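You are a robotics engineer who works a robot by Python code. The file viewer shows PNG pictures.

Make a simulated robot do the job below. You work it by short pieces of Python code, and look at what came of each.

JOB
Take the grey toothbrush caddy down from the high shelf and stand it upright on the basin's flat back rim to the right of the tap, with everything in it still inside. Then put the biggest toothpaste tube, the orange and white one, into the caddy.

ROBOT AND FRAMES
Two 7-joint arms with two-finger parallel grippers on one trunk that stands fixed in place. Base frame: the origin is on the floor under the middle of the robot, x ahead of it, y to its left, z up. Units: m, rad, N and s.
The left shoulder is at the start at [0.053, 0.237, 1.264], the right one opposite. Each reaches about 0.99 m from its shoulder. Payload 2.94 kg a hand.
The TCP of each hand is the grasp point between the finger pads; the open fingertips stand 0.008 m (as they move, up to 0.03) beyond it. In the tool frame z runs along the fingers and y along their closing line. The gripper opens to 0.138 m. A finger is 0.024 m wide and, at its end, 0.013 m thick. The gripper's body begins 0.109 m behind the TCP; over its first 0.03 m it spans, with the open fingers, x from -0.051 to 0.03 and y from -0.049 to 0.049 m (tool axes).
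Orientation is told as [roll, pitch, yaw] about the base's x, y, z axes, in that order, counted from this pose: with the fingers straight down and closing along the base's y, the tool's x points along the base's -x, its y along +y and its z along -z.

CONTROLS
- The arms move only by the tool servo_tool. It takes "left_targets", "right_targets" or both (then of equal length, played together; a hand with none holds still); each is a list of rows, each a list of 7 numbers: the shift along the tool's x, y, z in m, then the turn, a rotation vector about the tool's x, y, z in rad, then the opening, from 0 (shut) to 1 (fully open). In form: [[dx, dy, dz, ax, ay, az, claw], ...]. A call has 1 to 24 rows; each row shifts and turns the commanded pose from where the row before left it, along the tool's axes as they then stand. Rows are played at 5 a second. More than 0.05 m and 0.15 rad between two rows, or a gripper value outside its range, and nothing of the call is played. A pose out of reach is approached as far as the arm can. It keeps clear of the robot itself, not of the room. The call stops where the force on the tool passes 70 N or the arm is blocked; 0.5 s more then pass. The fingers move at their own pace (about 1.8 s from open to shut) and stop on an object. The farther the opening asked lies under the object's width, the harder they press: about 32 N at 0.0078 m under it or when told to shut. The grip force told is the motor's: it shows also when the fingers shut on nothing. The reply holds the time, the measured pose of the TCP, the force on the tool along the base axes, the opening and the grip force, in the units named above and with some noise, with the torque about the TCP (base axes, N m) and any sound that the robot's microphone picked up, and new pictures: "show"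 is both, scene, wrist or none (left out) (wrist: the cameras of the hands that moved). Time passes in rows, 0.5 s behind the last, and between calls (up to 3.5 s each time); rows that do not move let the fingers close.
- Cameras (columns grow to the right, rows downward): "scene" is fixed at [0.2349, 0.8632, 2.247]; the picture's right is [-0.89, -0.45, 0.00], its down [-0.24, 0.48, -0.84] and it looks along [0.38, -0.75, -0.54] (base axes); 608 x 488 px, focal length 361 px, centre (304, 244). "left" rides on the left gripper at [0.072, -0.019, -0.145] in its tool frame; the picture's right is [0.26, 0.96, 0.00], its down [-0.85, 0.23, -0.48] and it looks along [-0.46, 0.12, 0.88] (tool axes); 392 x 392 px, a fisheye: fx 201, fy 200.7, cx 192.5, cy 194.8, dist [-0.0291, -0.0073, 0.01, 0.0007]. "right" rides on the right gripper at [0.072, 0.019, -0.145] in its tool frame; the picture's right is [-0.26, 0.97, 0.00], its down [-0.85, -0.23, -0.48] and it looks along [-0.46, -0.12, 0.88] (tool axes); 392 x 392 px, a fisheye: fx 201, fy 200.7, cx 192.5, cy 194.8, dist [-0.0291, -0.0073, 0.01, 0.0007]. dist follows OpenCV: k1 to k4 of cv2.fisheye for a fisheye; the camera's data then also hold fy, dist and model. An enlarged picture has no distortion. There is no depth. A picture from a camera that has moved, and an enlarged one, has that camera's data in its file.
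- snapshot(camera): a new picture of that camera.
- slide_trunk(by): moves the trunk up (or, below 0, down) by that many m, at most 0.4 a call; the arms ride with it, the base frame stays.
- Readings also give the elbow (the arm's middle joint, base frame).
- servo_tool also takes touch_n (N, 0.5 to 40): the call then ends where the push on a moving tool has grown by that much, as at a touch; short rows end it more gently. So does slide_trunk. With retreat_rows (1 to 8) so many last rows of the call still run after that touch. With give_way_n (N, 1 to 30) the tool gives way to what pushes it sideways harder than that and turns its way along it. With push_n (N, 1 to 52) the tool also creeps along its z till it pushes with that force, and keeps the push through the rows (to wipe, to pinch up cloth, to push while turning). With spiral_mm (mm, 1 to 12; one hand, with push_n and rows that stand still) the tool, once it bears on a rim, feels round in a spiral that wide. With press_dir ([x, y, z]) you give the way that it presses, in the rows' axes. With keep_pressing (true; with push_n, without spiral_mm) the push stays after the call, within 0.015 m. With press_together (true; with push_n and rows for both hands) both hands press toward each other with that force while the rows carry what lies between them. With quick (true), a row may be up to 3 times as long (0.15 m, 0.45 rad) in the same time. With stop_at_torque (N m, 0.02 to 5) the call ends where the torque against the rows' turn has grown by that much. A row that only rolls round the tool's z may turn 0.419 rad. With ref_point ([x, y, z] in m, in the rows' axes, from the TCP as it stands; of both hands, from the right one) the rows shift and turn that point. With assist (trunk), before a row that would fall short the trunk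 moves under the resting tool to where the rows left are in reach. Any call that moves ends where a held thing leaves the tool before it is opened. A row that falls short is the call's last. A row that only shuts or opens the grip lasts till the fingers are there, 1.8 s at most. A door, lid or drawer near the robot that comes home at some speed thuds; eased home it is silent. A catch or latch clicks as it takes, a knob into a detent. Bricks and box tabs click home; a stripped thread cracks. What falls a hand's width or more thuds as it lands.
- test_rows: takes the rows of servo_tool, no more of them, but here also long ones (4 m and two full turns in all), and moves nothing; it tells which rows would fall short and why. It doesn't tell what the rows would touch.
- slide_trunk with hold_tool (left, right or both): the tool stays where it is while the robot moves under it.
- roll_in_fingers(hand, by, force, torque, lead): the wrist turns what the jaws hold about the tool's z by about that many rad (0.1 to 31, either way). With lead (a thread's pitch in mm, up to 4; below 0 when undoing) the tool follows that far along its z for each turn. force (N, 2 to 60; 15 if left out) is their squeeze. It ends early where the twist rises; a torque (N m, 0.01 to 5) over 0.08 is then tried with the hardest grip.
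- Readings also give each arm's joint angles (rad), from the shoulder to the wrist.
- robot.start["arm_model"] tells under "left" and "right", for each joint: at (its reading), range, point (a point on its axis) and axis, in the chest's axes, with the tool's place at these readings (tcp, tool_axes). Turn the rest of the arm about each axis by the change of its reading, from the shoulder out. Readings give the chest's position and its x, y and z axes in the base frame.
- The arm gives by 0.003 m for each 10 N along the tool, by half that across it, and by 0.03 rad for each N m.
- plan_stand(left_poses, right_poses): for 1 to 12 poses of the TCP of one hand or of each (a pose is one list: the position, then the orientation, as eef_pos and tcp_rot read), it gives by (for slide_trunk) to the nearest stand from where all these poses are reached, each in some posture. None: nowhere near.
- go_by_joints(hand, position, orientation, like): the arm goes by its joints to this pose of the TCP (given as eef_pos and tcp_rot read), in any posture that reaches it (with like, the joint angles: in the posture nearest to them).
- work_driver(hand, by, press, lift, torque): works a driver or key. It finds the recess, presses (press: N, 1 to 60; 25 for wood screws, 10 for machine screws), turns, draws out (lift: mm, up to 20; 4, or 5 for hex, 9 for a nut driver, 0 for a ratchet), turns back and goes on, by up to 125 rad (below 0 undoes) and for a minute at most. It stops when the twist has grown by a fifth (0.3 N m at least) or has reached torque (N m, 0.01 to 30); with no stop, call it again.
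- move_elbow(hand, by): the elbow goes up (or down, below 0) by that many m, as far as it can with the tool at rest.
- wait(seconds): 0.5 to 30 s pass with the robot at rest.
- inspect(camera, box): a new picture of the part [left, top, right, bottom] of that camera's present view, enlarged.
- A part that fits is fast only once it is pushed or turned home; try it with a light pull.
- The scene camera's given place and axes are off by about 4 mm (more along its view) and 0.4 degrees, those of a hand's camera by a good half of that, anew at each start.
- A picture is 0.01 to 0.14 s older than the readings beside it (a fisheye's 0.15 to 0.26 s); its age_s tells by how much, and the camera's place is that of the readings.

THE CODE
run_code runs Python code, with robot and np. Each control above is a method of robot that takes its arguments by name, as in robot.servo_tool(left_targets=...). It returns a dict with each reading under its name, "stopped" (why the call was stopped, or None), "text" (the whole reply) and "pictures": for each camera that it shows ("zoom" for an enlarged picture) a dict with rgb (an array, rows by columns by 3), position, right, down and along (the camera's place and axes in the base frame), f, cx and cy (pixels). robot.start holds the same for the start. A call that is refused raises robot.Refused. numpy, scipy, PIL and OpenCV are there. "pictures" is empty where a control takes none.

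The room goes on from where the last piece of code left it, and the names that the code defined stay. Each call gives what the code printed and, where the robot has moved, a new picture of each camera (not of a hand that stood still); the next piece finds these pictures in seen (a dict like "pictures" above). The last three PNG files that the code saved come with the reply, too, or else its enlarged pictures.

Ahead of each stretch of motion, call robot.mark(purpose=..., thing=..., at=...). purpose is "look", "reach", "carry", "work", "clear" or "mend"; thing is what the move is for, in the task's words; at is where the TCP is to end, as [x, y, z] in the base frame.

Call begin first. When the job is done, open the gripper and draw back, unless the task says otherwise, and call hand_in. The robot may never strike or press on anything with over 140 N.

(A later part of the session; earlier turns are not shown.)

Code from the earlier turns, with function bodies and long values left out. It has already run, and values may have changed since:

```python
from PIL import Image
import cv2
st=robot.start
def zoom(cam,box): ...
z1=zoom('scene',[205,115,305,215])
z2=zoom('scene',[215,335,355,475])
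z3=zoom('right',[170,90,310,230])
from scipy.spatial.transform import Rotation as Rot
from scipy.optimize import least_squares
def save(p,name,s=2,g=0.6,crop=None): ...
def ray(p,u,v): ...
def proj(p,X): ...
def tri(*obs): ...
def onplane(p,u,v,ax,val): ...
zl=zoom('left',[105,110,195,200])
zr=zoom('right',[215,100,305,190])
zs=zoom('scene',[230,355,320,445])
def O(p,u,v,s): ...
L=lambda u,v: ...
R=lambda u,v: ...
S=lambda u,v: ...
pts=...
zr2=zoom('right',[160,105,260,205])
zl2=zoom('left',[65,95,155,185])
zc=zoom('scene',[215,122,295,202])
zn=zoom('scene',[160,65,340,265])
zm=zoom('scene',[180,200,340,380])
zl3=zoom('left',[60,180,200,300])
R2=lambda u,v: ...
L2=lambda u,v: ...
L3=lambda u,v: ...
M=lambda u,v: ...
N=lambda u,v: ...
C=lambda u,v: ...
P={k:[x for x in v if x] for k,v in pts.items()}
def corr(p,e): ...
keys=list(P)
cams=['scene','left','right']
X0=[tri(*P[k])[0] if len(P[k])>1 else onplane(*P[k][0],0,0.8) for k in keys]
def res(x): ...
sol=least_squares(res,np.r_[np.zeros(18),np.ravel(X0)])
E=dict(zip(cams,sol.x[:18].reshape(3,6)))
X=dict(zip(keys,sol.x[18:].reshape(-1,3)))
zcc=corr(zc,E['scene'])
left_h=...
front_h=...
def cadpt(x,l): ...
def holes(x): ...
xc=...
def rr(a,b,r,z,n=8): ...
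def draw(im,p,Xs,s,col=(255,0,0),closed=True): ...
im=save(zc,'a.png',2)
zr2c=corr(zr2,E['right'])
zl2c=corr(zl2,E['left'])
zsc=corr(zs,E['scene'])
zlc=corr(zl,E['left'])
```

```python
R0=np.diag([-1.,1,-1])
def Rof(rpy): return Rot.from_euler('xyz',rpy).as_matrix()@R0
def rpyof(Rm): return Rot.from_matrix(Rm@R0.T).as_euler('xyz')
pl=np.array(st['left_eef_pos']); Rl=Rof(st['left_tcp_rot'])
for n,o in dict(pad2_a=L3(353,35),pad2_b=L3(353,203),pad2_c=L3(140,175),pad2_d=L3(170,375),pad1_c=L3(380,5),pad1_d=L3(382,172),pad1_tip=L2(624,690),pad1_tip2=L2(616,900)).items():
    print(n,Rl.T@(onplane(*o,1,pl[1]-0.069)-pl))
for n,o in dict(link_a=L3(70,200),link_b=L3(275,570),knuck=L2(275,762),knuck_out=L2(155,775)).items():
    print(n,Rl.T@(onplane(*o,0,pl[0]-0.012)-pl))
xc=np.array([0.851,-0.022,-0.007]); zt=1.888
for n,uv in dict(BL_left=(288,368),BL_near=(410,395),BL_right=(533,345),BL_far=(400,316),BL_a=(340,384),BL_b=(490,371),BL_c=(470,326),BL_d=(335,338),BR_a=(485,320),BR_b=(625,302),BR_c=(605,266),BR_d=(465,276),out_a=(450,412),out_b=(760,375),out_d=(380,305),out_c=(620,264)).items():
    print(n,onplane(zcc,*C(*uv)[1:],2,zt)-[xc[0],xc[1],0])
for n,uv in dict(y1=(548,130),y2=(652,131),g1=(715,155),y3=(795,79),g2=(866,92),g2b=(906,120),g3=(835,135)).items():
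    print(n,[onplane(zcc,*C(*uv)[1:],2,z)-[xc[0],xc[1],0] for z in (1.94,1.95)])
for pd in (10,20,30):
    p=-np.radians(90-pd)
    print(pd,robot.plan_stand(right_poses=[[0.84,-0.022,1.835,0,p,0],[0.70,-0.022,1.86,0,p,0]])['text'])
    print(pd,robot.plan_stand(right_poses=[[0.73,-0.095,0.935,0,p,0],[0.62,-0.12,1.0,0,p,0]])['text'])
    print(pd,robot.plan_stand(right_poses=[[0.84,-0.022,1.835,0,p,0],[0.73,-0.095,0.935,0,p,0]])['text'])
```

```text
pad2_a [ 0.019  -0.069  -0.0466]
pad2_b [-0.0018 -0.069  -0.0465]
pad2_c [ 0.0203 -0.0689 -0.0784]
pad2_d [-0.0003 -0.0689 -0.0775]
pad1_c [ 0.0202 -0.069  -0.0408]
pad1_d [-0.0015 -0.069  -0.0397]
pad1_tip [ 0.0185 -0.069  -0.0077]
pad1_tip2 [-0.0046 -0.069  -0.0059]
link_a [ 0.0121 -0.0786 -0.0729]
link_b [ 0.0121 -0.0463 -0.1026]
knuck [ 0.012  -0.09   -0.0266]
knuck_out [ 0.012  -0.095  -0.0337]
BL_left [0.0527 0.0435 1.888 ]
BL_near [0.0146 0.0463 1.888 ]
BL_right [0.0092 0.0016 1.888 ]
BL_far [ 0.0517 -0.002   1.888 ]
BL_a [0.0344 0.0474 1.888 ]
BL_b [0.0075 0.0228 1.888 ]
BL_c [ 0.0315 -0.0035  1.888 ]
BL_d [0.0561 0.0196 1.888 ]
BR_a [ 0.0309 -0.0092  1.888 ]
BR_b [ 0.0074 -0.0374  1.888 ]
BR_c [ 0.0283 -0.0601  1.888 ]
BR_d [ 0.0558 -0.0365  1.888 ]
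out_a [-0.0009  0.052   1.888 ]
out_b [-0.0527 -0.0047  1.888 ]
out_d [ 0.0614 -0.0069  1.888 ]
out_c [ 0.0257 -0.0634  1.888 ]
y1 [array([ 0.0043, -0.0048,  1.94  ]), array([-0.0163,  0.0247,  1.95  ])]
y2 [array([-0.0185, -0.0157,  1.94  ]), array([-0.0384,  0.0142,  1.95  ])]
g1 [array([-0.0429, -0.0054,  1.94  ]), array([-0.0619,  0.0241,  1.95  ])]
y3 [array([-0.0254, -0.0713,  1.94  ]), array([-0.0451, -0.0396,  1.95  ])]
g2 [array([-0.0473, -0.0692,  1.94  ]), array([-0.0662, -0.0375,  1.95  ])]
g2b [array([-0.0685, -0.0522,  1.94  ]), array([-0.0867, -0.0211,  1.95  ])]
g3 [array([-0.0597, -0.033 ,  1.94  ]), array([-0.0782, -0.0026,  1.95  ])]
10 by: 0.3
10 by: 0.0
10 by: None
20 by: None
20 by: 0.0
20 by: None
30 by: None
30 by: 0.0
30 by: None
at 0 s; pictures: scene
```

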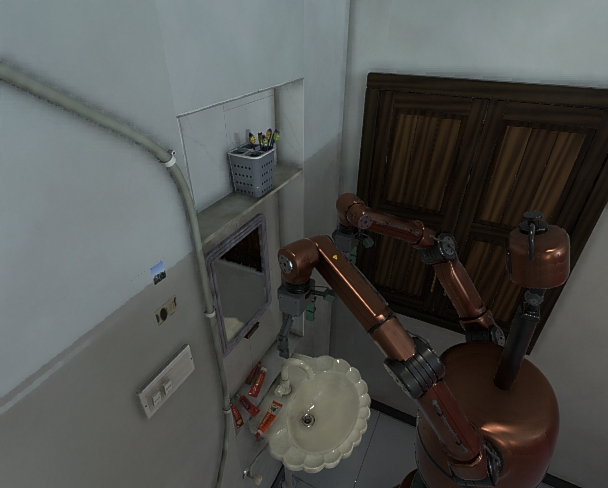

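```python
from scipy.spatial.transform import Slerp
from scipy.interpolate import PchipInterpolator
AM=st['arm_model']
def fk(h,q,r):
    m=AM[h]; T=np.eye(4); ptsj=[]
    for i in range(7):
        p=np.array(m['point'][i]); a=np.array(m['axis'][i]); a=a/np.linalg.norm(a)
        ptsj.append(T[:3,:3]@p+T[:3,3])
        Rm=Rot.from_rotvec(a*(q[i]-m['at'][i])).as_matrix(); D=np.eye(4); D[:3,:3]=Rm; D[:3,3]=p-Rm@p; T=T@D
    Cx=np.array(r['chest axes']).T; c=np.array(r['chest position'])
    tcp=T[:3,:3]@np.array(m['tcp'])+T[:3,3]; Rt=T[:3,:3]@np.array(m['tool_axes']).T
    return c+Cx@tcp,Cx@Rt,np.array([c+Cx@p for p in ptsj])
print(fk('right',st['right_joint angles'],st))
last=st
def pose(h,r=None):
    r=r or last
    return np.array(r[h+'_eef_pos']),Rof(r[h+'_tcp_rot'])
def path(wps,n=None,v=0.035,w=0.11,ease=0.7):
    # wps: list of (pos,R,grip); smooth curve through them
    Ps=np.array([a[0] for a in wps],float); Rs=Rot.from_matrix([a[1] for a in wps]); G=np.array([a[2] for a in wps],float)
    d=[max(np.linalg.norm(Ps[i+1]-Ps[i])/v,(Rs[i].inv()*Rs[i+1]).magnitude()/w,1e-3) for i in range(len(wps)-1)]
    s=np.r_[0,np.cumsum(d)]
    n=n or int(np.ceil(s[-1]*1.25))+1
    tt=(np.arange(n)+0.5)/n; vel=np.minimum(1,(1-ease)+ease*np.minimum(tt,1-tt)/0.25); u=np.cumsum(vel); u=np.minimum(u/u[-1]*s[-1],s[-1])
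    Pi=PchipInterpolator(s,Ps)(u); Ri=Slerp(s,Rs)(u).as_matrix(); Gi=np.interp(u,s,G)
    rows=[]; p,Rm=Ps[0],Rs[0].as_matrix()
    for a,b,g in zip(Pi,Ri,Gi):
        rows.append([float(x) for x in np.r_[Rm.T@(a-p),Rot.from_matrix(Rm.T@b).as_rotvec(),np.clip(g,0,1)]]); p,Rm=a,b
    return rows
def go(**kw):
    global last
    last=robot.servo_tool(**kw); print(last['text']); return last
for pd in (5,8,10,12,14,16):
    p=-np.radians(90-pd)
    print(pd,robot.plan_stand(right_poses=[[0.845,-0.022,1.835,0,p,0],[0.845,-0.022,1.85,0,p,0]])['text'])
```

```text
(array([ 0.5575, -0.1158,  1.4678]), array([[-1.    ,  0.0005, -0.0014],
       [ 0.0005,  1.    ,  0.    ],
       [ 0.0014,  0.    , -1.    ]]), array([[ 0.0406, -0.1755,  1.2257],
       [ 0.0557, -0.2378,  1.2626],
       [ 0.1216, -0.258 ,  1.3513],
       [ 0.2863, -0.2756,  1.5568],
       [ 0.3639, -0.2249,  1.625 ],
       [ 0.5579, -0.1159,  1.7249],
       [ 0.5578, -0.1159,  1.6699]]))
5 by: 0.3
8 by: 0.3
10 by: 0.3
12 by: 0.3
14 by: 0.3
16 by: None
at 0 s; pictures: scene
```

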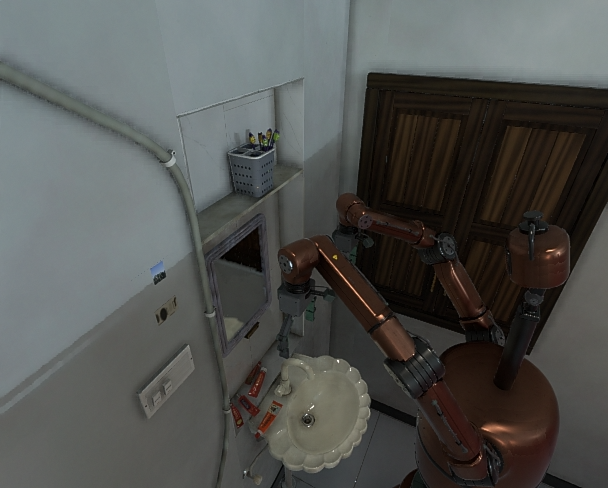

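```python
robot.mark(purpose='reach',thing='grey toothbrush caddy',at=[0.843,-0.022,1.836])
last=robot.slide_trunk(by=0.32); print(last['text'])
Rg=Rof([0,-np.radians(78),0])
p,Rm=pose('right')
rows=path([(p,Rm,1),([0.71,-0.022,1.85],Rg,1)])
print(len(rows))
fin=[float(x) for x in Rg.T@np.array([0.135,0,-0.014])]+[0,0,0,1]
up=[float(x) for x in Rg.T@np.array([0,0,0.02])]+[0,0,0,1]
print(robot.test_rows(right_targets=rows+[fin,up])['text'])
```

```text
t: 4.3
left_eef_pos: [0.5372, 0.2483, 1.8326]
left_tcp_rot: [0.0, -0.028, 0.001]
left_force: [0.9, 0.5, -0.7]
left_torque: [0.0, 0.0, -0.04]
left_grip_width: 0.1378
left_finger_force: 0.0
left_joint angles: [2.641, 0.644, -2.522, 0.689, 2.826, -2.011, 0.257]
left_elbow: [0.2261, 0.2498, 1.9075]
right_eef_pos: [0.5597, -0.115, 1.7868]
right_tcp_rot: [0.001, 0.0, 0.0]
right_force: [0.2, -0.2, -0.6]
right_torque: [-0.04, 0.01, 0.02]
right_grip_width: 0.138
right_finger_force: 0.1
right_joint angles: [2.456, 0.628, -1.82, 0.796, 2.454, -2.005, 0.693]
right_elbow: [0.2693, -0.2404, 1.8751]
trunk travel left (down, up): [-0.717, 0.017]
chest position: [0.0015, -0.0001, 1.5476]
chest axes: [[1.0, 0.0, -0.0002], [0.0, 1.0, -0.0001], [0.0002, 0.0001, 1.0]]
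the left hand was carried 0.019 m aside
17
every row is in reach
at 4 s; pictures: scene, right, left
```

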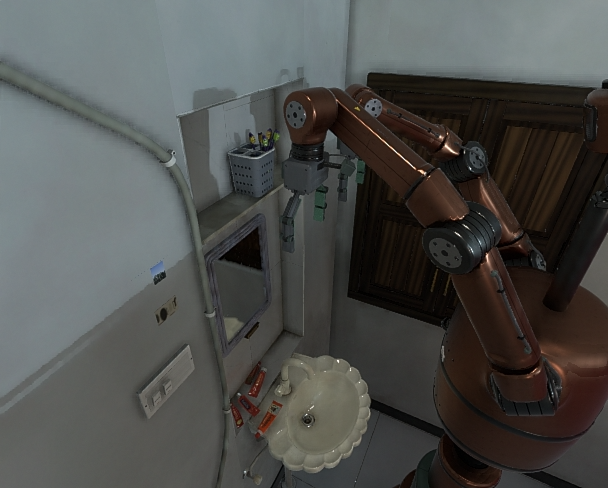

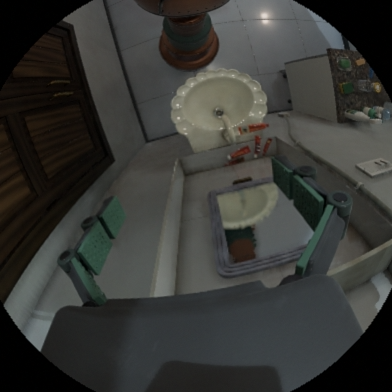

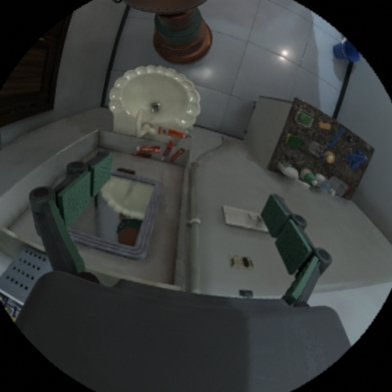

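```python
robot.mark(purpose='reach',thing='grey toothbrush caddy',at=[0.843,-0.022,1.836])
r=go(right_targets=rows)
zf=zoom('right',[130,110,310,290]); save(zf['rgb'],'a.png',2.5)
zsn=zoom('scene',[205,105,345,225]); save(zsn,'b.png',2)
```

```text
t: 8.1
left_eef_pos: [0.5369, 0.2487, 1.8331]
left_tcp_rot: [0.0, -0.028, 0.001]
left_force: [0.4, 0.6, 0.7]
left_torque: [-0.03, 0.0, -0.01]
left_grip_width: 0.1378
left_finger_force: 0.1
left_joint angles: [2.639, 0.642, -2.52, 0.679, 2.824, -2.018, 0.255]
left_elbow: [0.2274, 0.2508, 1.908]
right_eef_pos: [0.7098, -0.022, 1.8516]
right_tcp_rot: [0.009, -1.361, -0.012]
right_force: [-0.2, -0.2, 0.2]
right_torque: [0.04, 0.0, -0.04]
right_grip_width: 0.138
right_finger_force: 0.1
right_joint angles: [2.557, 0.792, -2.051, 1.679, 1.1, -0.935, 1.707]
right_elbow: [0.2319, -0.3008, 1.8983]
right joints allow a turn about the tool's z of: [2.967, -4.887]
trunk travel left (down, up): [-0.717, 0.017]
chest position: [0.0005, 0.0014, 1.5465]
chest axes: [[1.0, 0.0, 0.0], [0.0, 1.0, -0.0002], [0.0, 0.0002, 1.0]]
at 8 s; pictures: scene, right, a.png, b.png
```

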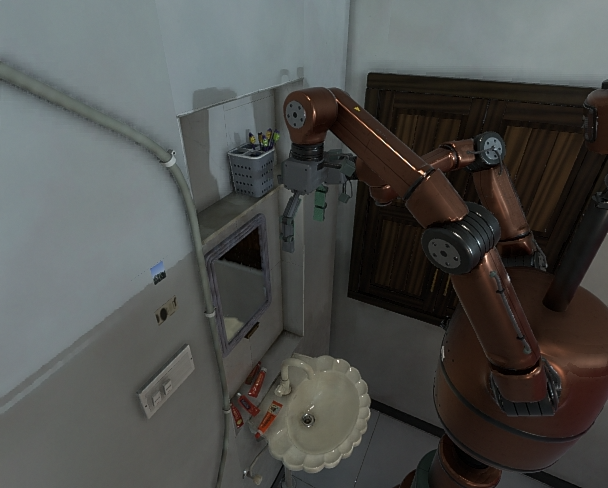

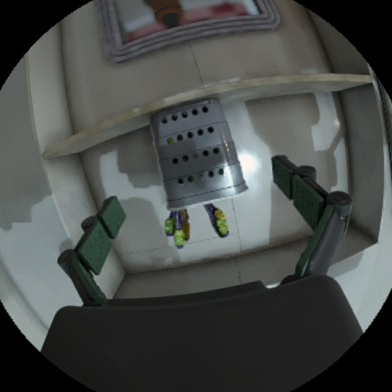

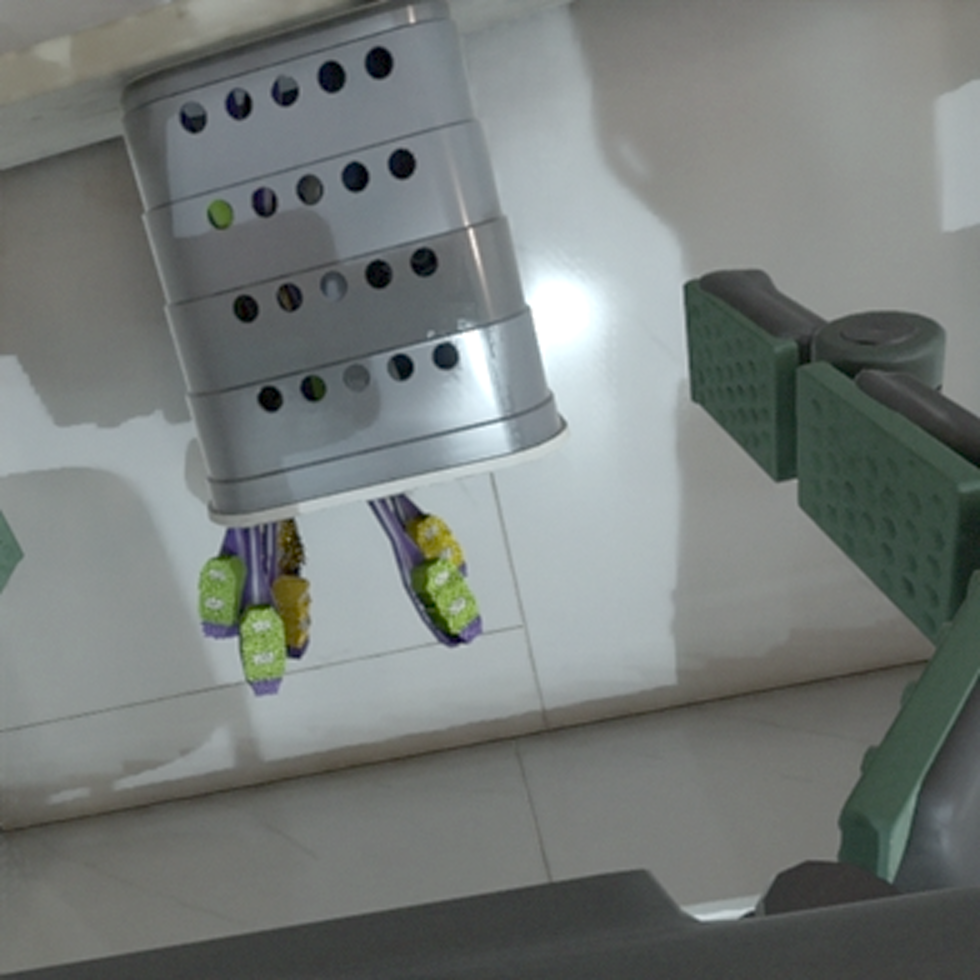

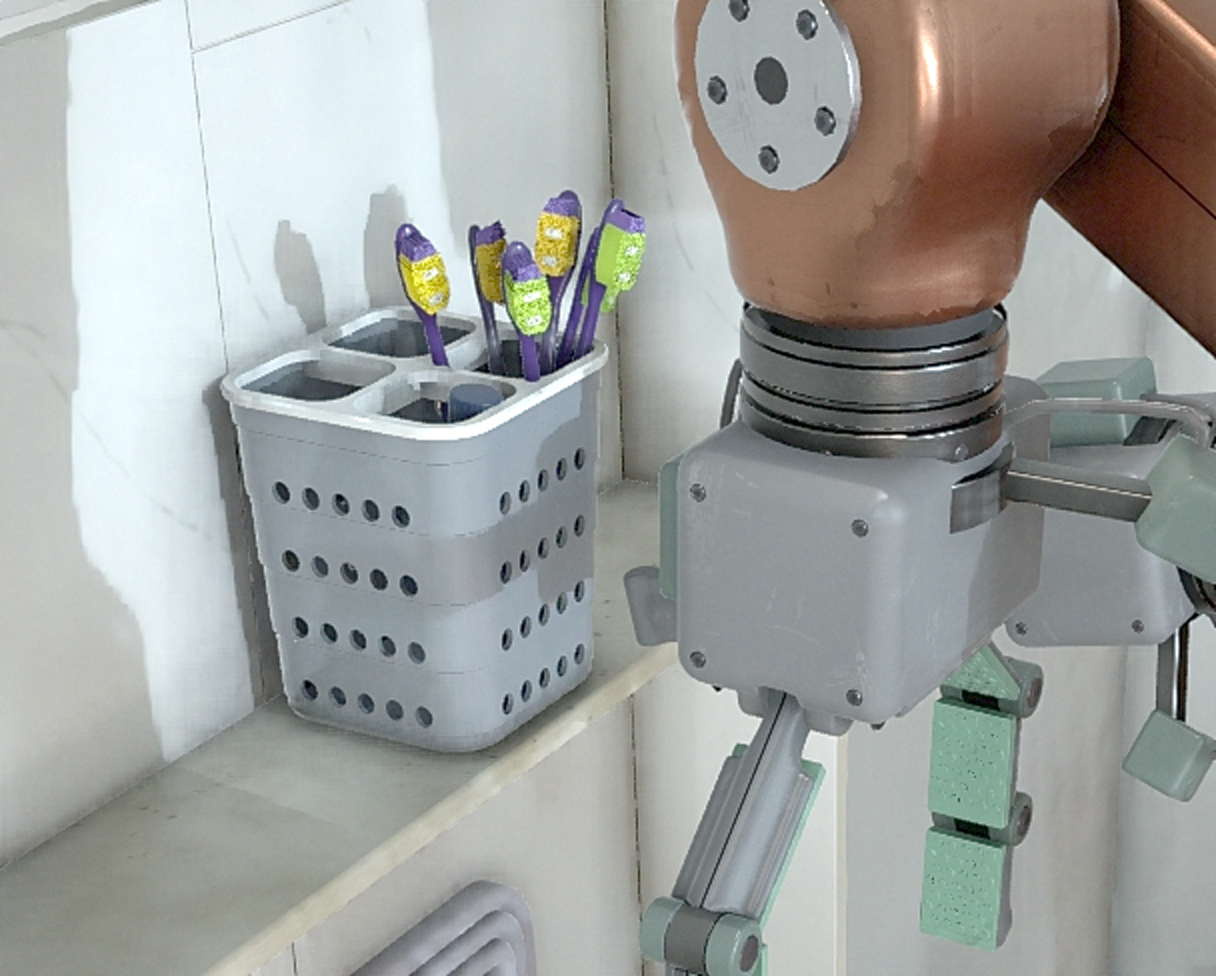

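```python
F=lambda u,v:O(zf,u,v,2.5)
fh=[[(446,356),(400,367),(356,377),(313,388),(270,398)],[(424,262),(378,274),(333,286),(289,297),(245,308)],[(401,164),(355,177),(309,189),(264,202),(220,214)],[(378,63),(331,77),(285,91),(238,104),(193,118)]]
for cam in (zf,corr(zf,E['right'])):
    def r3(x):
        r=[]
        for k,(Xh,uv) in enumerate(holes(x[:10])):
            r+=list(proj(corr(zc,E['scene']+np.r_[x[10:13],0,0,0]),Xh)[0]-C(*uv)[1:])
            if k%2: i,j=divmod(k//2,5); r+=list(proj(cam,Xh)[0]-F(*fh[i][j])[1:])
        return r+list(x[10:13]/0.003)
    s=least_squares(r3,[0.85,-0.02,0,0.045,0.045,0.002,1.775,0.027,0.012,0.012,0,0,0]); print(s.cost,s.x)
xh=s.x[:10]
for n,uv in dict(top_l=(567,428),top_r=(210,516),s3l=(528,307),s3r=(187,394),s2l=(506,215),s2r=(165,305),s1l=(478,120),s1r=(142,212)).items():
    print(n,onplane(zf,*F(*uv)[1:],0,0.815))
for n,a,b in [('g1',(715,157),(455,643)),('g2',(880,105),(265,694)),('y3',(795,80),(296,658)),('y1',(548,130),(455,578)),('g3',(835,135),(215,637))]:
    print(n,tri((zcc,*C(*a)[1:]),F(*b)))
print('shelf edge',onplane(zf,*F(60,92)[1:],0,0.796))
pf=seen['right']; p,Rm=pose('right')
for uv in [(273,158),(274,182),(115,197),(126,217)]:
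    o,d=ray(pf,*uv); o=Rm.T@(o-p); d=Rm.T@d; print(o+d*(0.008-o[2])/d[2])
```

```text
4.586071435489021 [ 0.8515 -0.0165 -0.0066  0.0475  0.0506  0.0014  1.7784  0.0267  0.0131  0.013  -0.0037 -0.0022  0.0001]
3.5611803466362857 [ 0.8506 -0.0173 -0.0064  0.0476  0.0506  0.0014  1.7771  0.0267  0.0131  0.013  -0.0025 -0.0011  0.0001]
top_l [0.815  0.0415 1.8929]
top_r [ 0.815  -0.0748  1.8942]
s3l [0.815  0.0371 1.8535]
s3r [ 0.815  -0.0699  1.8536]
s2l [0.815  0.0361 1.8261]
s2r [ 0.815  -0.0681  1.8255]
s1l [0.815  0.0337 1.7989]
s1r [ 0.815  -0.0663  1.7979]
g1 (array([ 0.7952, -0.0072,  1.9463]), array([0.0001, 0.0001]))
g2 (array([ 0.7857, -0.0671,  1.9448]), array([0.0001, 0.0001]))
y3 (array([ 0.8071, -0.0607,  1.9483]), array([0.002, 0.002]))
y1 (array([ 0.8398, -0.0035,  1.9469]), array([0.0011, 0.0011]))
g3 (array([ 0.8072, -0.0827,  1.9318]), array([0.0011, 0.0011]))
shelf edge [ 0.796  -0.073   1.7642]
[0.0093 0.0742 0.008 ]
[-0.0134  0.073   0.008 ]
[ 0.0095 -0.069   0.008 ]
[-0.0135 -0.0679  0.008 ]
at 8 s; pictures: none, as the robot has not moved
```

```python
Rg=Rof([0,-np.radians(78),-0.005])
pg=np.array([0.843,-0.0185,1.859])
robot.mark(purpose='reach',thing='grey toothbrush caddy',at=list(map(float,pg)))
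p,Rm=pose('right')
rows=path([(p,Rm,1),([0.775,-0.0185,1.858],Rg,1),(pg,Rg,1)],n=8)
up=[float(x) for x in Rg.T@np.array([-0.003,0,0.015])]+[0,0,0,1]
t=robot.test_rows(right_targets=rows+[up])['text']; print(t)
if 'every row is in reach' in t:
    r=go(right_targets=rows)
```

```text
every row is in reach
t: 10.3
left_eef_pos: [0.5371, 0.2483, 1.8331]
left_tcp_rot: [0.0, -0.028, 0.001]
left_force: [0.1, 0.4, 1.4]
left_torque: [0.02, 0.0, 0.01]
left_grip_width: 0.1378
left_finger_force: 0.0
left_joint angles: [2.637, 0.642, -2.52, 0.677, 2.824, -2.019, 0.255]
left_elbow: [0.2274, 0.2508, 1.908]
right_eef_pos: [0.8417, -0.0189, 1.8588]
right_tcp_rot: [0.012, -1.358, -0.014]
right_force: [0.0, 0.6, -0.6]
right_torque: [0.0, 0.02, 0.03]
right_grip_width: 0.138
right_finger_force: 0.0
right_joint angles: [2.347, 0.555, -2.046, 1.105, 1.248, -0.75, 1.41]
right_elbow: [0.3092, -0.2292, 1.8378]
right joints allow a turn about the tool's z of: [1.745, -4.363]
trunk travel left (down, up): [-0.717, 0.017]
chest position: [0.0006, 0.0011, 1.5463]
chest axes: [[1.0, 0.0, -0.0001], [0.0, 1.0, 0.0], [0.0001, 0.0, 1.0]]
at 10 s; pictures: scene, right
```

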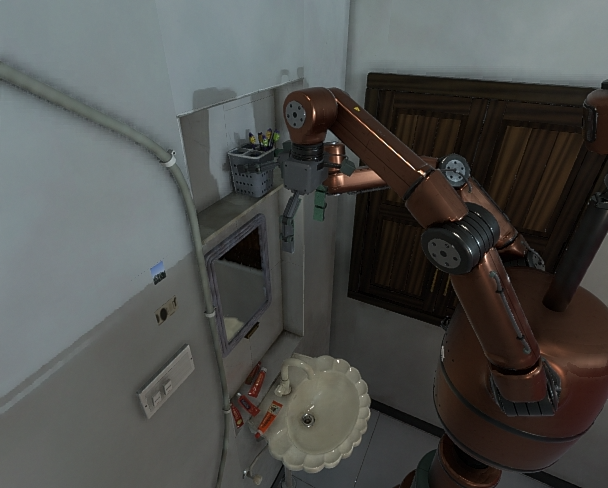

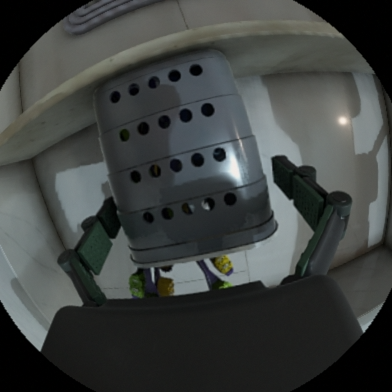

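```python
r=go(right_targets=[[0,0,0,0,0,0,0.098/0.138]]*2)
r_grasp=r
zg=zoom('scene',[215,122,295,202]); save(zg,'a.png',2)
pgr=robot.snapshot(camera='right')['pictures']['right']; save(pgr,'b.png',2.5)
```

```text
t: 11.5
left_eef_pos: [0.537, 0.2484, 1.833]
left_tcp_rot: [0.0, -0.028, 0.001]
left_force: [0.1, 0.1, -0.3]
left_mean force: [-0.04, -0.02, -0.23]
left_torque: [-0.01, 0.01, -0.02]
left_grip_width: 0.1378
left_finger_force: 0.0
left_joint angles: [2.637, 0.641, -2.52, 0.677, 2.824, -2.019, 0.255]
left_elbow: [0.2274, 0.2508, 1.908]
right_eef_pos: [0.8421, -0.0187, 1.8589]
right_tcp_rot: [-0.024, -1.364, 0.022]
right_force: [1.2, 1.0, 1.8]
right_mean force: [0.32, -0.16, 0.52]
right_torque: [0.01, 0.0, -0.04]
right_grip_width: 0.1128
right_finger_force: 32.0
right_joint angles: [2.347, 0.553, -2.047, 1.105, 1.239, -0.75, 1.412]
right_elbow: [0.3092, -0.2292, 1.8378]
right joints allow a turn about the tool's z of: [1.745, -4.363]
trunk travel left (down, up): [-0.717, 0.017]
chest position: [0.0006, 0.0012, 1.5463]
chest axes: [[1.0, 0.0, -0.0001], [0.0, 1.0, -0.0001], [0.0001, 0.0001, 1.0]]
at 12 s; pictures: scene, right, a.png, b.png
```

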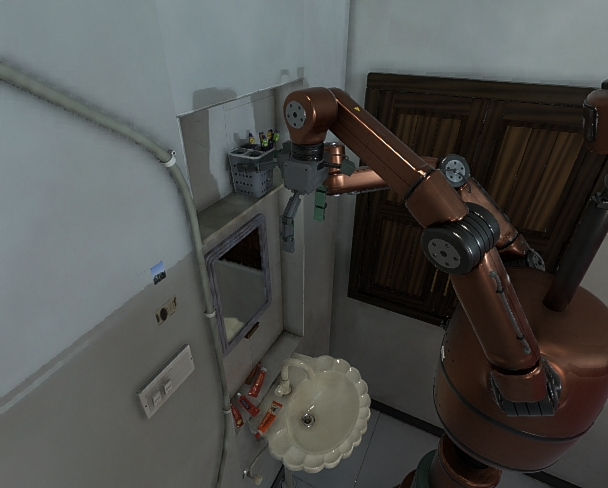

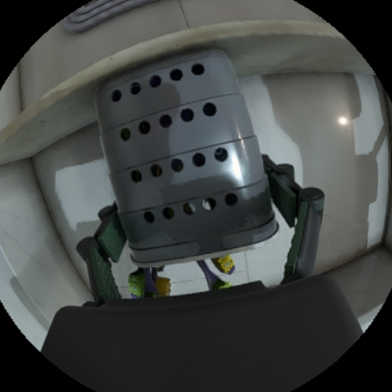

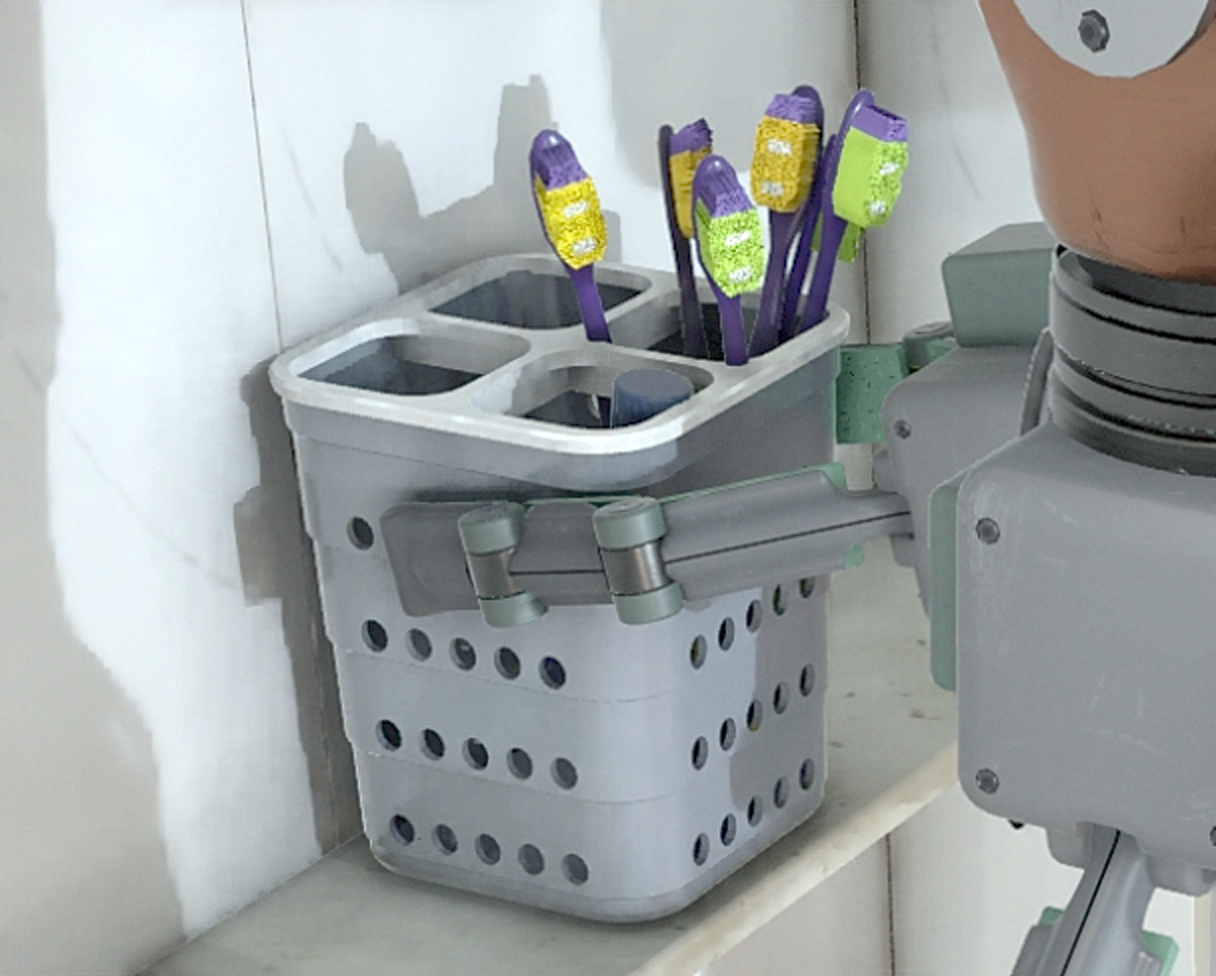

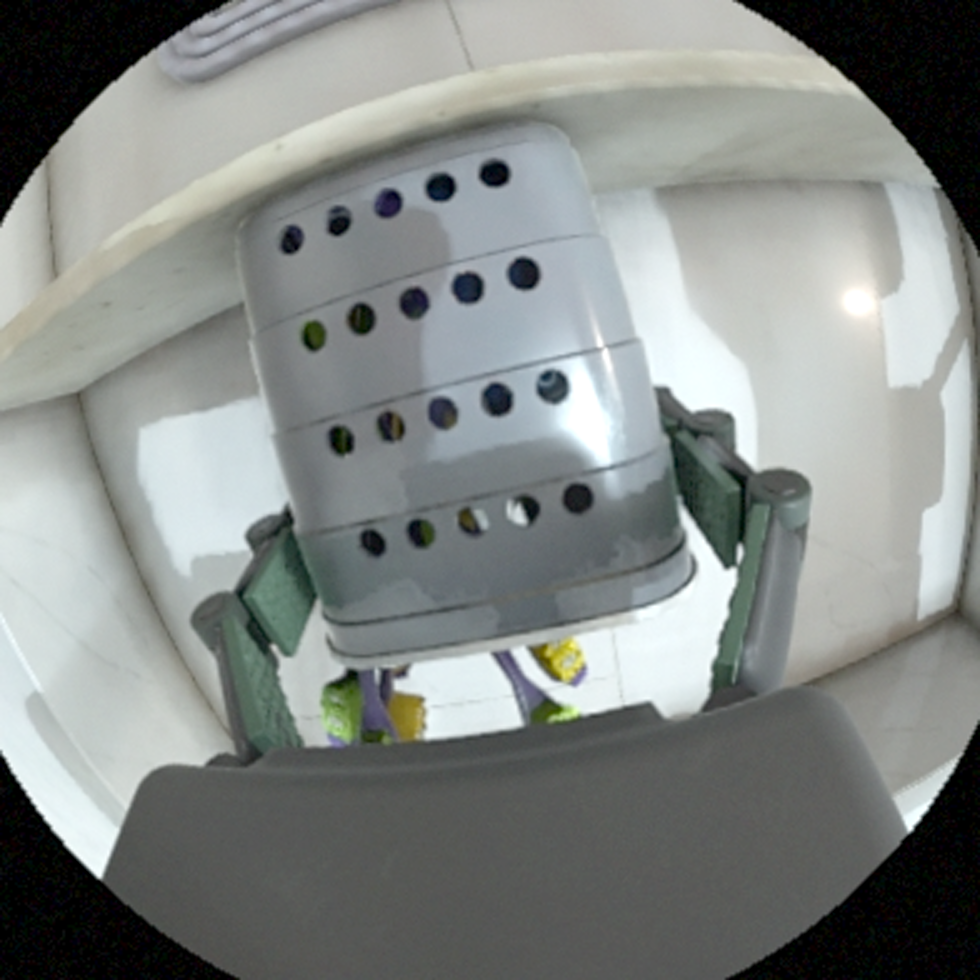

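```python
gc=0.098/0.138
robot.mark(purpose='carry',thing='grey toothbrush caddy',at=[0.73,-0.095,0.958])
p,Rm=pose('right')
rows=path([(p,Rm,gc),(p+[-0.008,0,0.014],Rg,gc),(p+[-0.07,-0.012,0.02],Rg,gc),([0.68,-0.07,1.872],Rg,gc)],n=11,ease=0.85)
r=go(right_targets=rows)
pl1=robot.snapshot(camera='right')['pictures']['right']; save(pl1,'b.png',2.5)
```

```text
t: 14.9
left_eef_pos: [0.5371, 0.2483, 1.8331]
left_tcp_rot: [0.0, -0.028, 0.001]
left_force: [-0.1, -0.1, 0.1]
left_torque: [0.0, 0.01, -0.02]
left_grip_width: 0.1378
left_finger_force: 0.0
left_joint angles: [2.637, 0.641, -2.52, 0.677, 2.824, -2.019, 0.255]
left_elbow: [0.2274, 0.2508, 1.908]
right_eef_pos: [0.6795, -0.0697, 1.8712]
right_tcp_rot: [0.012, -1.356, -0.015]
right_force: [-0.5, -0.4, 0.3]
right_torque: [0.06, -0.01, -0.02]
right_grip_width: 0.1156
right_finger_force: 31.8
right_joint angles: [2.625, 0.932, -2.065, 1.794, 1.121, -0.941, 1.656]
right_elbow: [0.2004, -0.3469, 1.9041]
right joints allow a turn about the tool's z of: [1.571, -4.887]
trunk travel left (down, up): [-0.717, 0.017]
chest position: [0.0007, 0.0011, 1.5462]
chest axes: [[1.0, 0.0, -0.0002], [0.0, 1.0, -0.0001], [0.0002, 0.0001, 1.0]]
at 15 s; pictures: scene, right, b.png
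```

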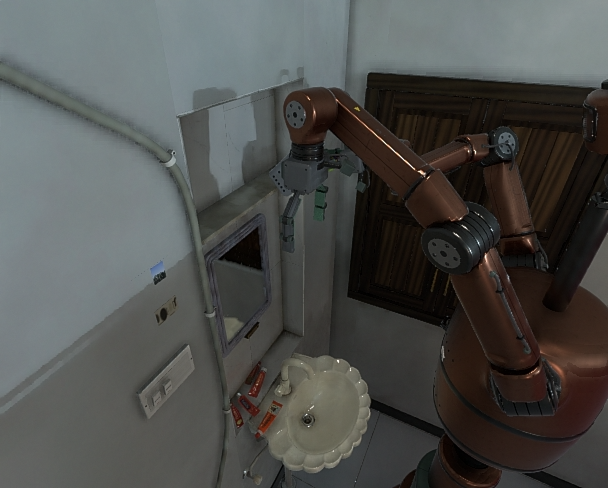

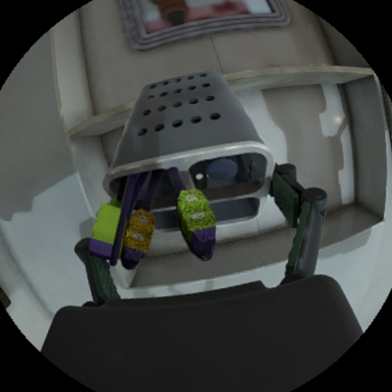

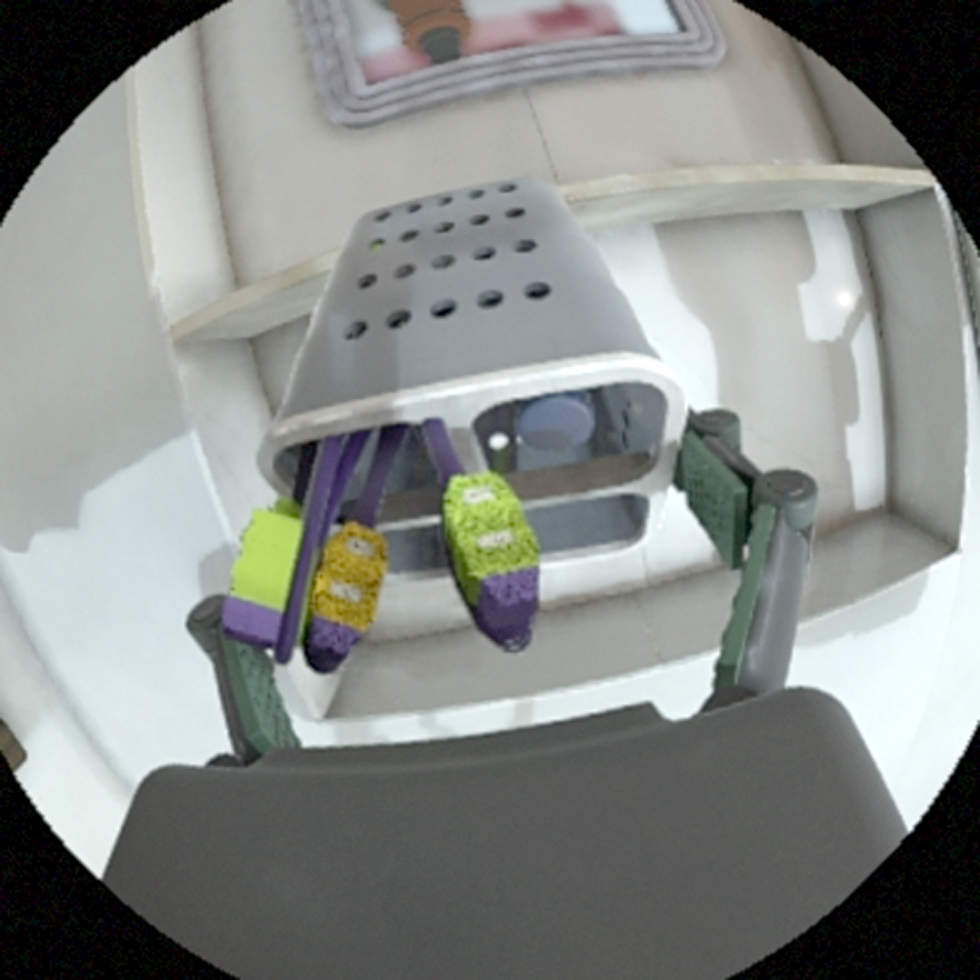

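```python
a_,b_,t_,dz_,s1_,s2_=xh[3],xh[4],xh[5],xh[7],xh[8],xh[9]
ZB=0.0155
def fhole(i,j): return np.array([-a_-t_*(3-i),(2-j)*s2_,ZB+dz_*(3-i)])
def lhole(i,j): return np.array([(2-j)*s1_,b_+t_*(3-i),ZB+dz_*(3-i)])
def fitcad(pic,H,s,x0):
    def f(x):
        r=[]
        for i in range(4):
            for j in range(5):
                if H[i][j]: r+=list(proj(pic,x[:3]+Rot.from_rotvec(x[3:]).apply(fhole(i,j)))[0]-O(pic,*H[i][j],s)[1:])
        return r
    q=least_squares(f,x0); return q.x,q.cost
H0=[[(578,497),(522,510),(472,521),(421,532),(373,542)],[(552,385),(497,399),(442,412),(390,426),(341,440)],[(523,272),(468,287),(413,302),(361,318),(314,335)],[(494,173),(441,186),(388,202),(339,220),(291,239)]]
H1=[[(538,290),(490,298),(443,308),(399,318),(356,329)],[(526,245),(483,253),(443,261),(405,271),(367,280)],[(516,212),(480,219),(444,227),(409,235),(376,244)],[(508,187),(476,193),(445,200),(413,208),(381,216)]]
c0,e=fitcad(pgr,H0,2.5,[0.85,-0.02,1.76,0,0,0]); print(c0,e)
c1,e=fitcad(pl1,H1,2.5,[0.75,-0.07,1.78,0,-0.8,0]); print(c1,e)
for c,rr_ in ((c0,r_grasp),(c1,last)):
    p,Rm=pose('right',rr_); Rc=Rot.from_rotvec(c[3:]).as_matrix()
    for l in ([0,0,0],[0.012,0,0.02],[-0.012,0,0.02],[0.012,0,-0.017],[-0.012,0,-0.017],[0.012,0,-0.058],[-0.012,0,-0.058]):
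        print(l,Rc.T@(p+Rm@l-c[:3]))
sn=robot.snapshot(camera='left'); print(sn['text']); save(sn['pictures']['left'],'a.png',2.5)
sn=robot.snapshot(camera='right'); save(sn['pictures']['right'],'b.png',2.5)
zg=zoom('scene',[250,125,370,225]); save(zg,'c.png',2)
```

```text
[ 0.852  -0.0183  1.7619 -0.0005 -0.0092  0.0178] 1.2253166483467923
[ 0.7658 -0.0603  1.7911  0.0741 -0.8289 -0.0022] 0.8598028130151378
[0, 0, 0] [-0.009  -0.0003  0.0971]
[0.012, 0, 0.02] [ 0.0079 -0.0007  0.0811]
[-0.012, 0, 0.02] [ 0.0131 -0.0006  0.1046]
[0.012, 0, -0.017] [-0.0282  0.0001  0.0891]
[-0.012, 0, -0.017] [-0.0231  0.0001  0.1125]
[0.012, 0, -0.058] [-0.0682  0.0009  0.0978]
[-0.012, 0, -0.058] [-0.0631  0.0009  0.1213]
[0, 0, 0] [ 0.0009 -0.0017  0.1181]
[0.012, 0, 0.02] [ 0.0006 -0.0032  0.0948]
[-0.012, 0, 0.02] [ 0.0214 -0.0019  0.1069]
[0.012, 0, -0.017] [-0.018  -0.0016  0.1268]
[-0.012, 0, -0.017] [ 0.0027 -0.0003  0.1388]
[0.012, 0, -0.058] [-0.0386  0.0002  0.1621]
[-0.012, 0, -0.058] [-0.0179  0.0015  0.1742]
taken
at 15 s; pictures: a.png, b.png, c.png
```

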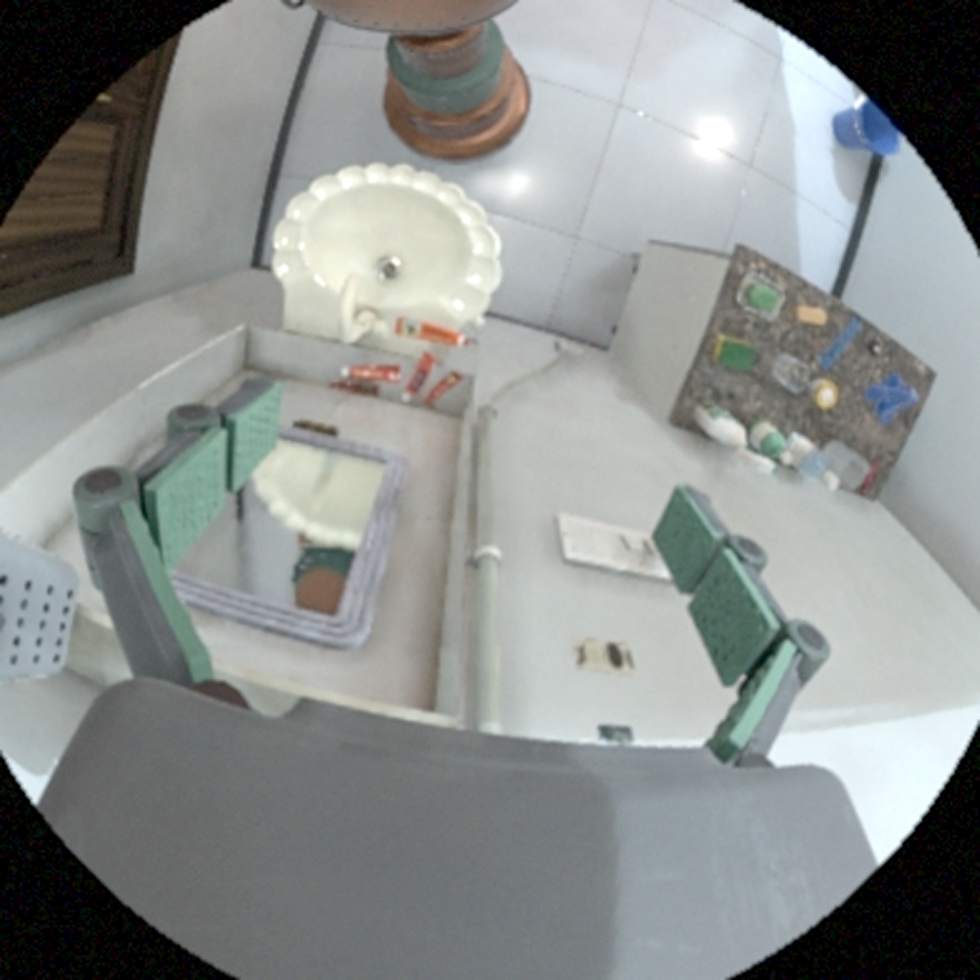

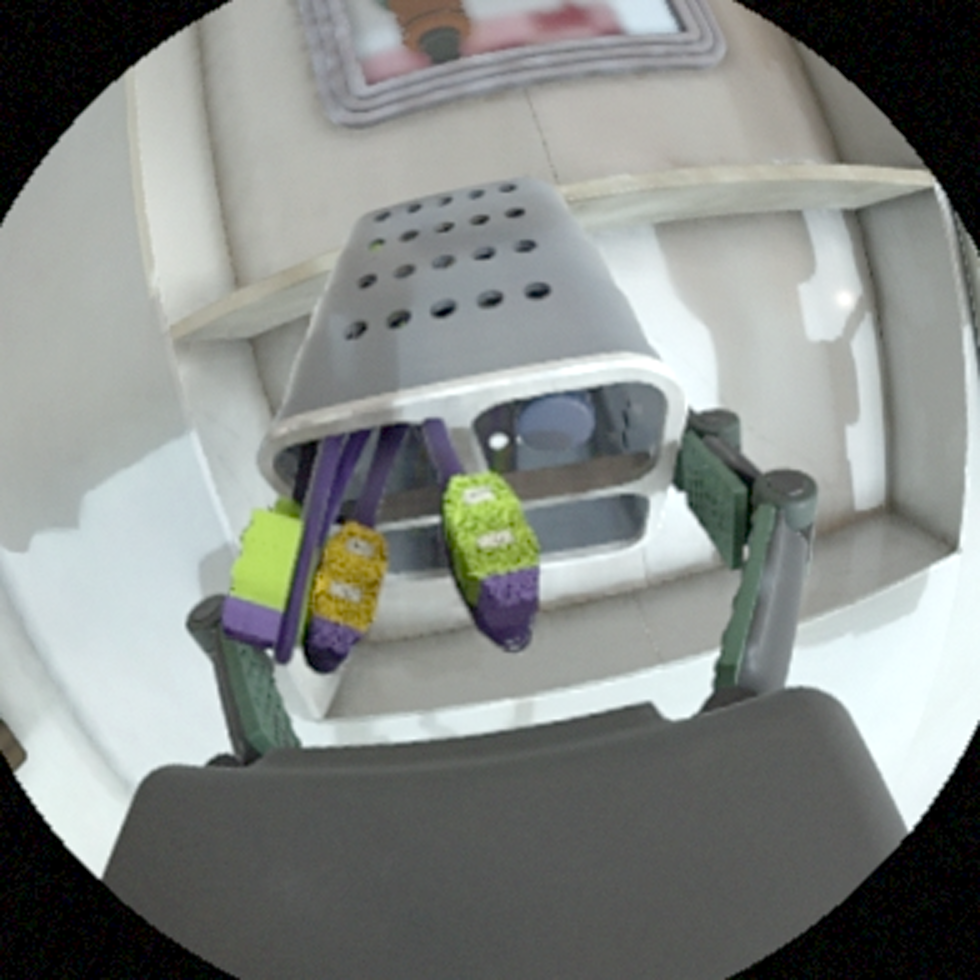

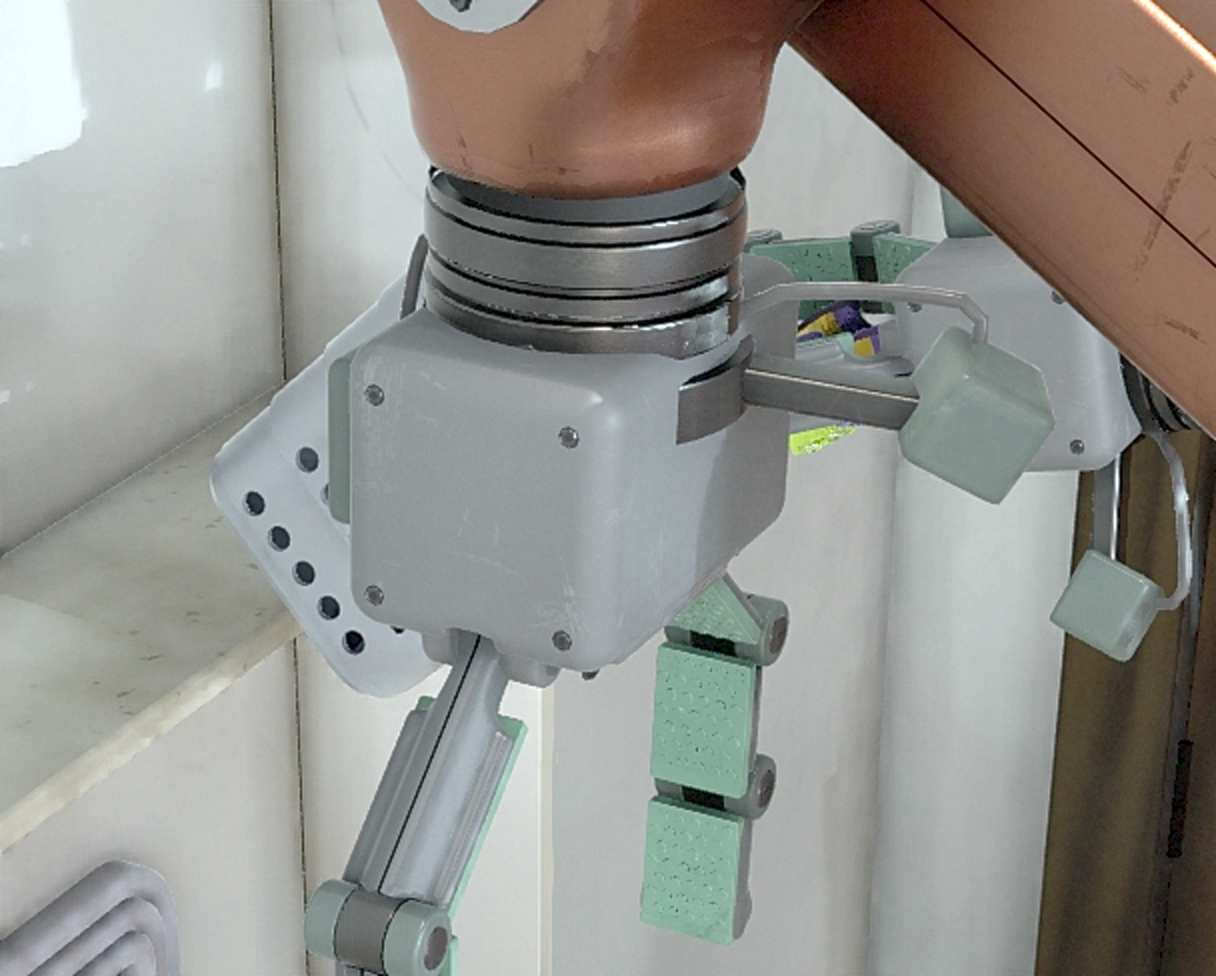

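```python
last=robot.wait(seconds=1.0); print(last['text'])
pl2=robot.snapshot(camera='right')['pictures']['right']
def track(pa,pb,H,s):
    g1=cv2.cvtColor(np.asarray(pa['rgb']).astype(np.uint8),cv2.COLOR_RGB2GRAY); g2=cv2.cvtColor(np.asarray(pb['rgb']).astype(np.uint8),cv2.COLOR_RGB2GRAY)
    p0=((np.array(H,np.float32).reshape(-1,1,2)+0.5)/s-0.5).astype(np.float32)
    p1,_,_=cv2.calcOpticalFlowPyrLK(g1,g2,p0,None,winSize=(15,15),maxLevel=1)
    return (p1-p0).reshape(-1,2)
print(track(pl1,pl2,H1,2.5).mean(0))
za=zoom('right',[220,130,350,260]); save(za,'a.png',2.5)
zb=zoom('right',[65,150,195,280]); save(zb,'b.png',2.5)
zc2=zoom('right',[80,70,300,290]); save(zc2,'c.png',2.5)
```

```text
t: 15.9
left_eef_pos: [0.5372, 0.2482, 1.833]
left_tcp_rot: [0.0, -0.028, 0.001]
left_force: [-0.3, 0.1, -0.4]
left_mean force: [-0.08, 0.08, -0.05]
left_torque: [-0.02, 0.05, -0.03]
left_grip_width: 0.1378
left_finger_force: 0.1
left_joint angles: [2.637, 0.641, -2.52, 0.677, 2.824, -2.019, 0.255]
left_elbow: [0.2274, 0.2508, 1.908]
right_eef_pos: [0.6794, -0.0698, 1.8713]
right_tcp_rot: [0.013, -1.358, -0.016]
right_force: [0.2, -0.6, -0.3]
right_mean force: [0.02, 0.02, -0.07]
right_torque: [-0.02, 0.02, 0.0]
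right_grip_width: 0.1156
right_finger_force: 31.9
right_joint angles: [2.625, 0.932, -2.065, 1.796, 1.121, -0.941, 1.656]
right_elbow: [0.2004, -0.3469, 1.9041]
trunk travel left (down, up): [-0.717, 0.017]
chest position: [0.0008, 0.001, 1.5462]
chest axes: [[1.0, 0.0, -0.0002], [0.0, 1.0, 0.0], [0.0002, 0.0, 1.0]]
[ 0.037  -0.0765]
at 16 s; pictures: scene, a.png, b.png, c.png
```

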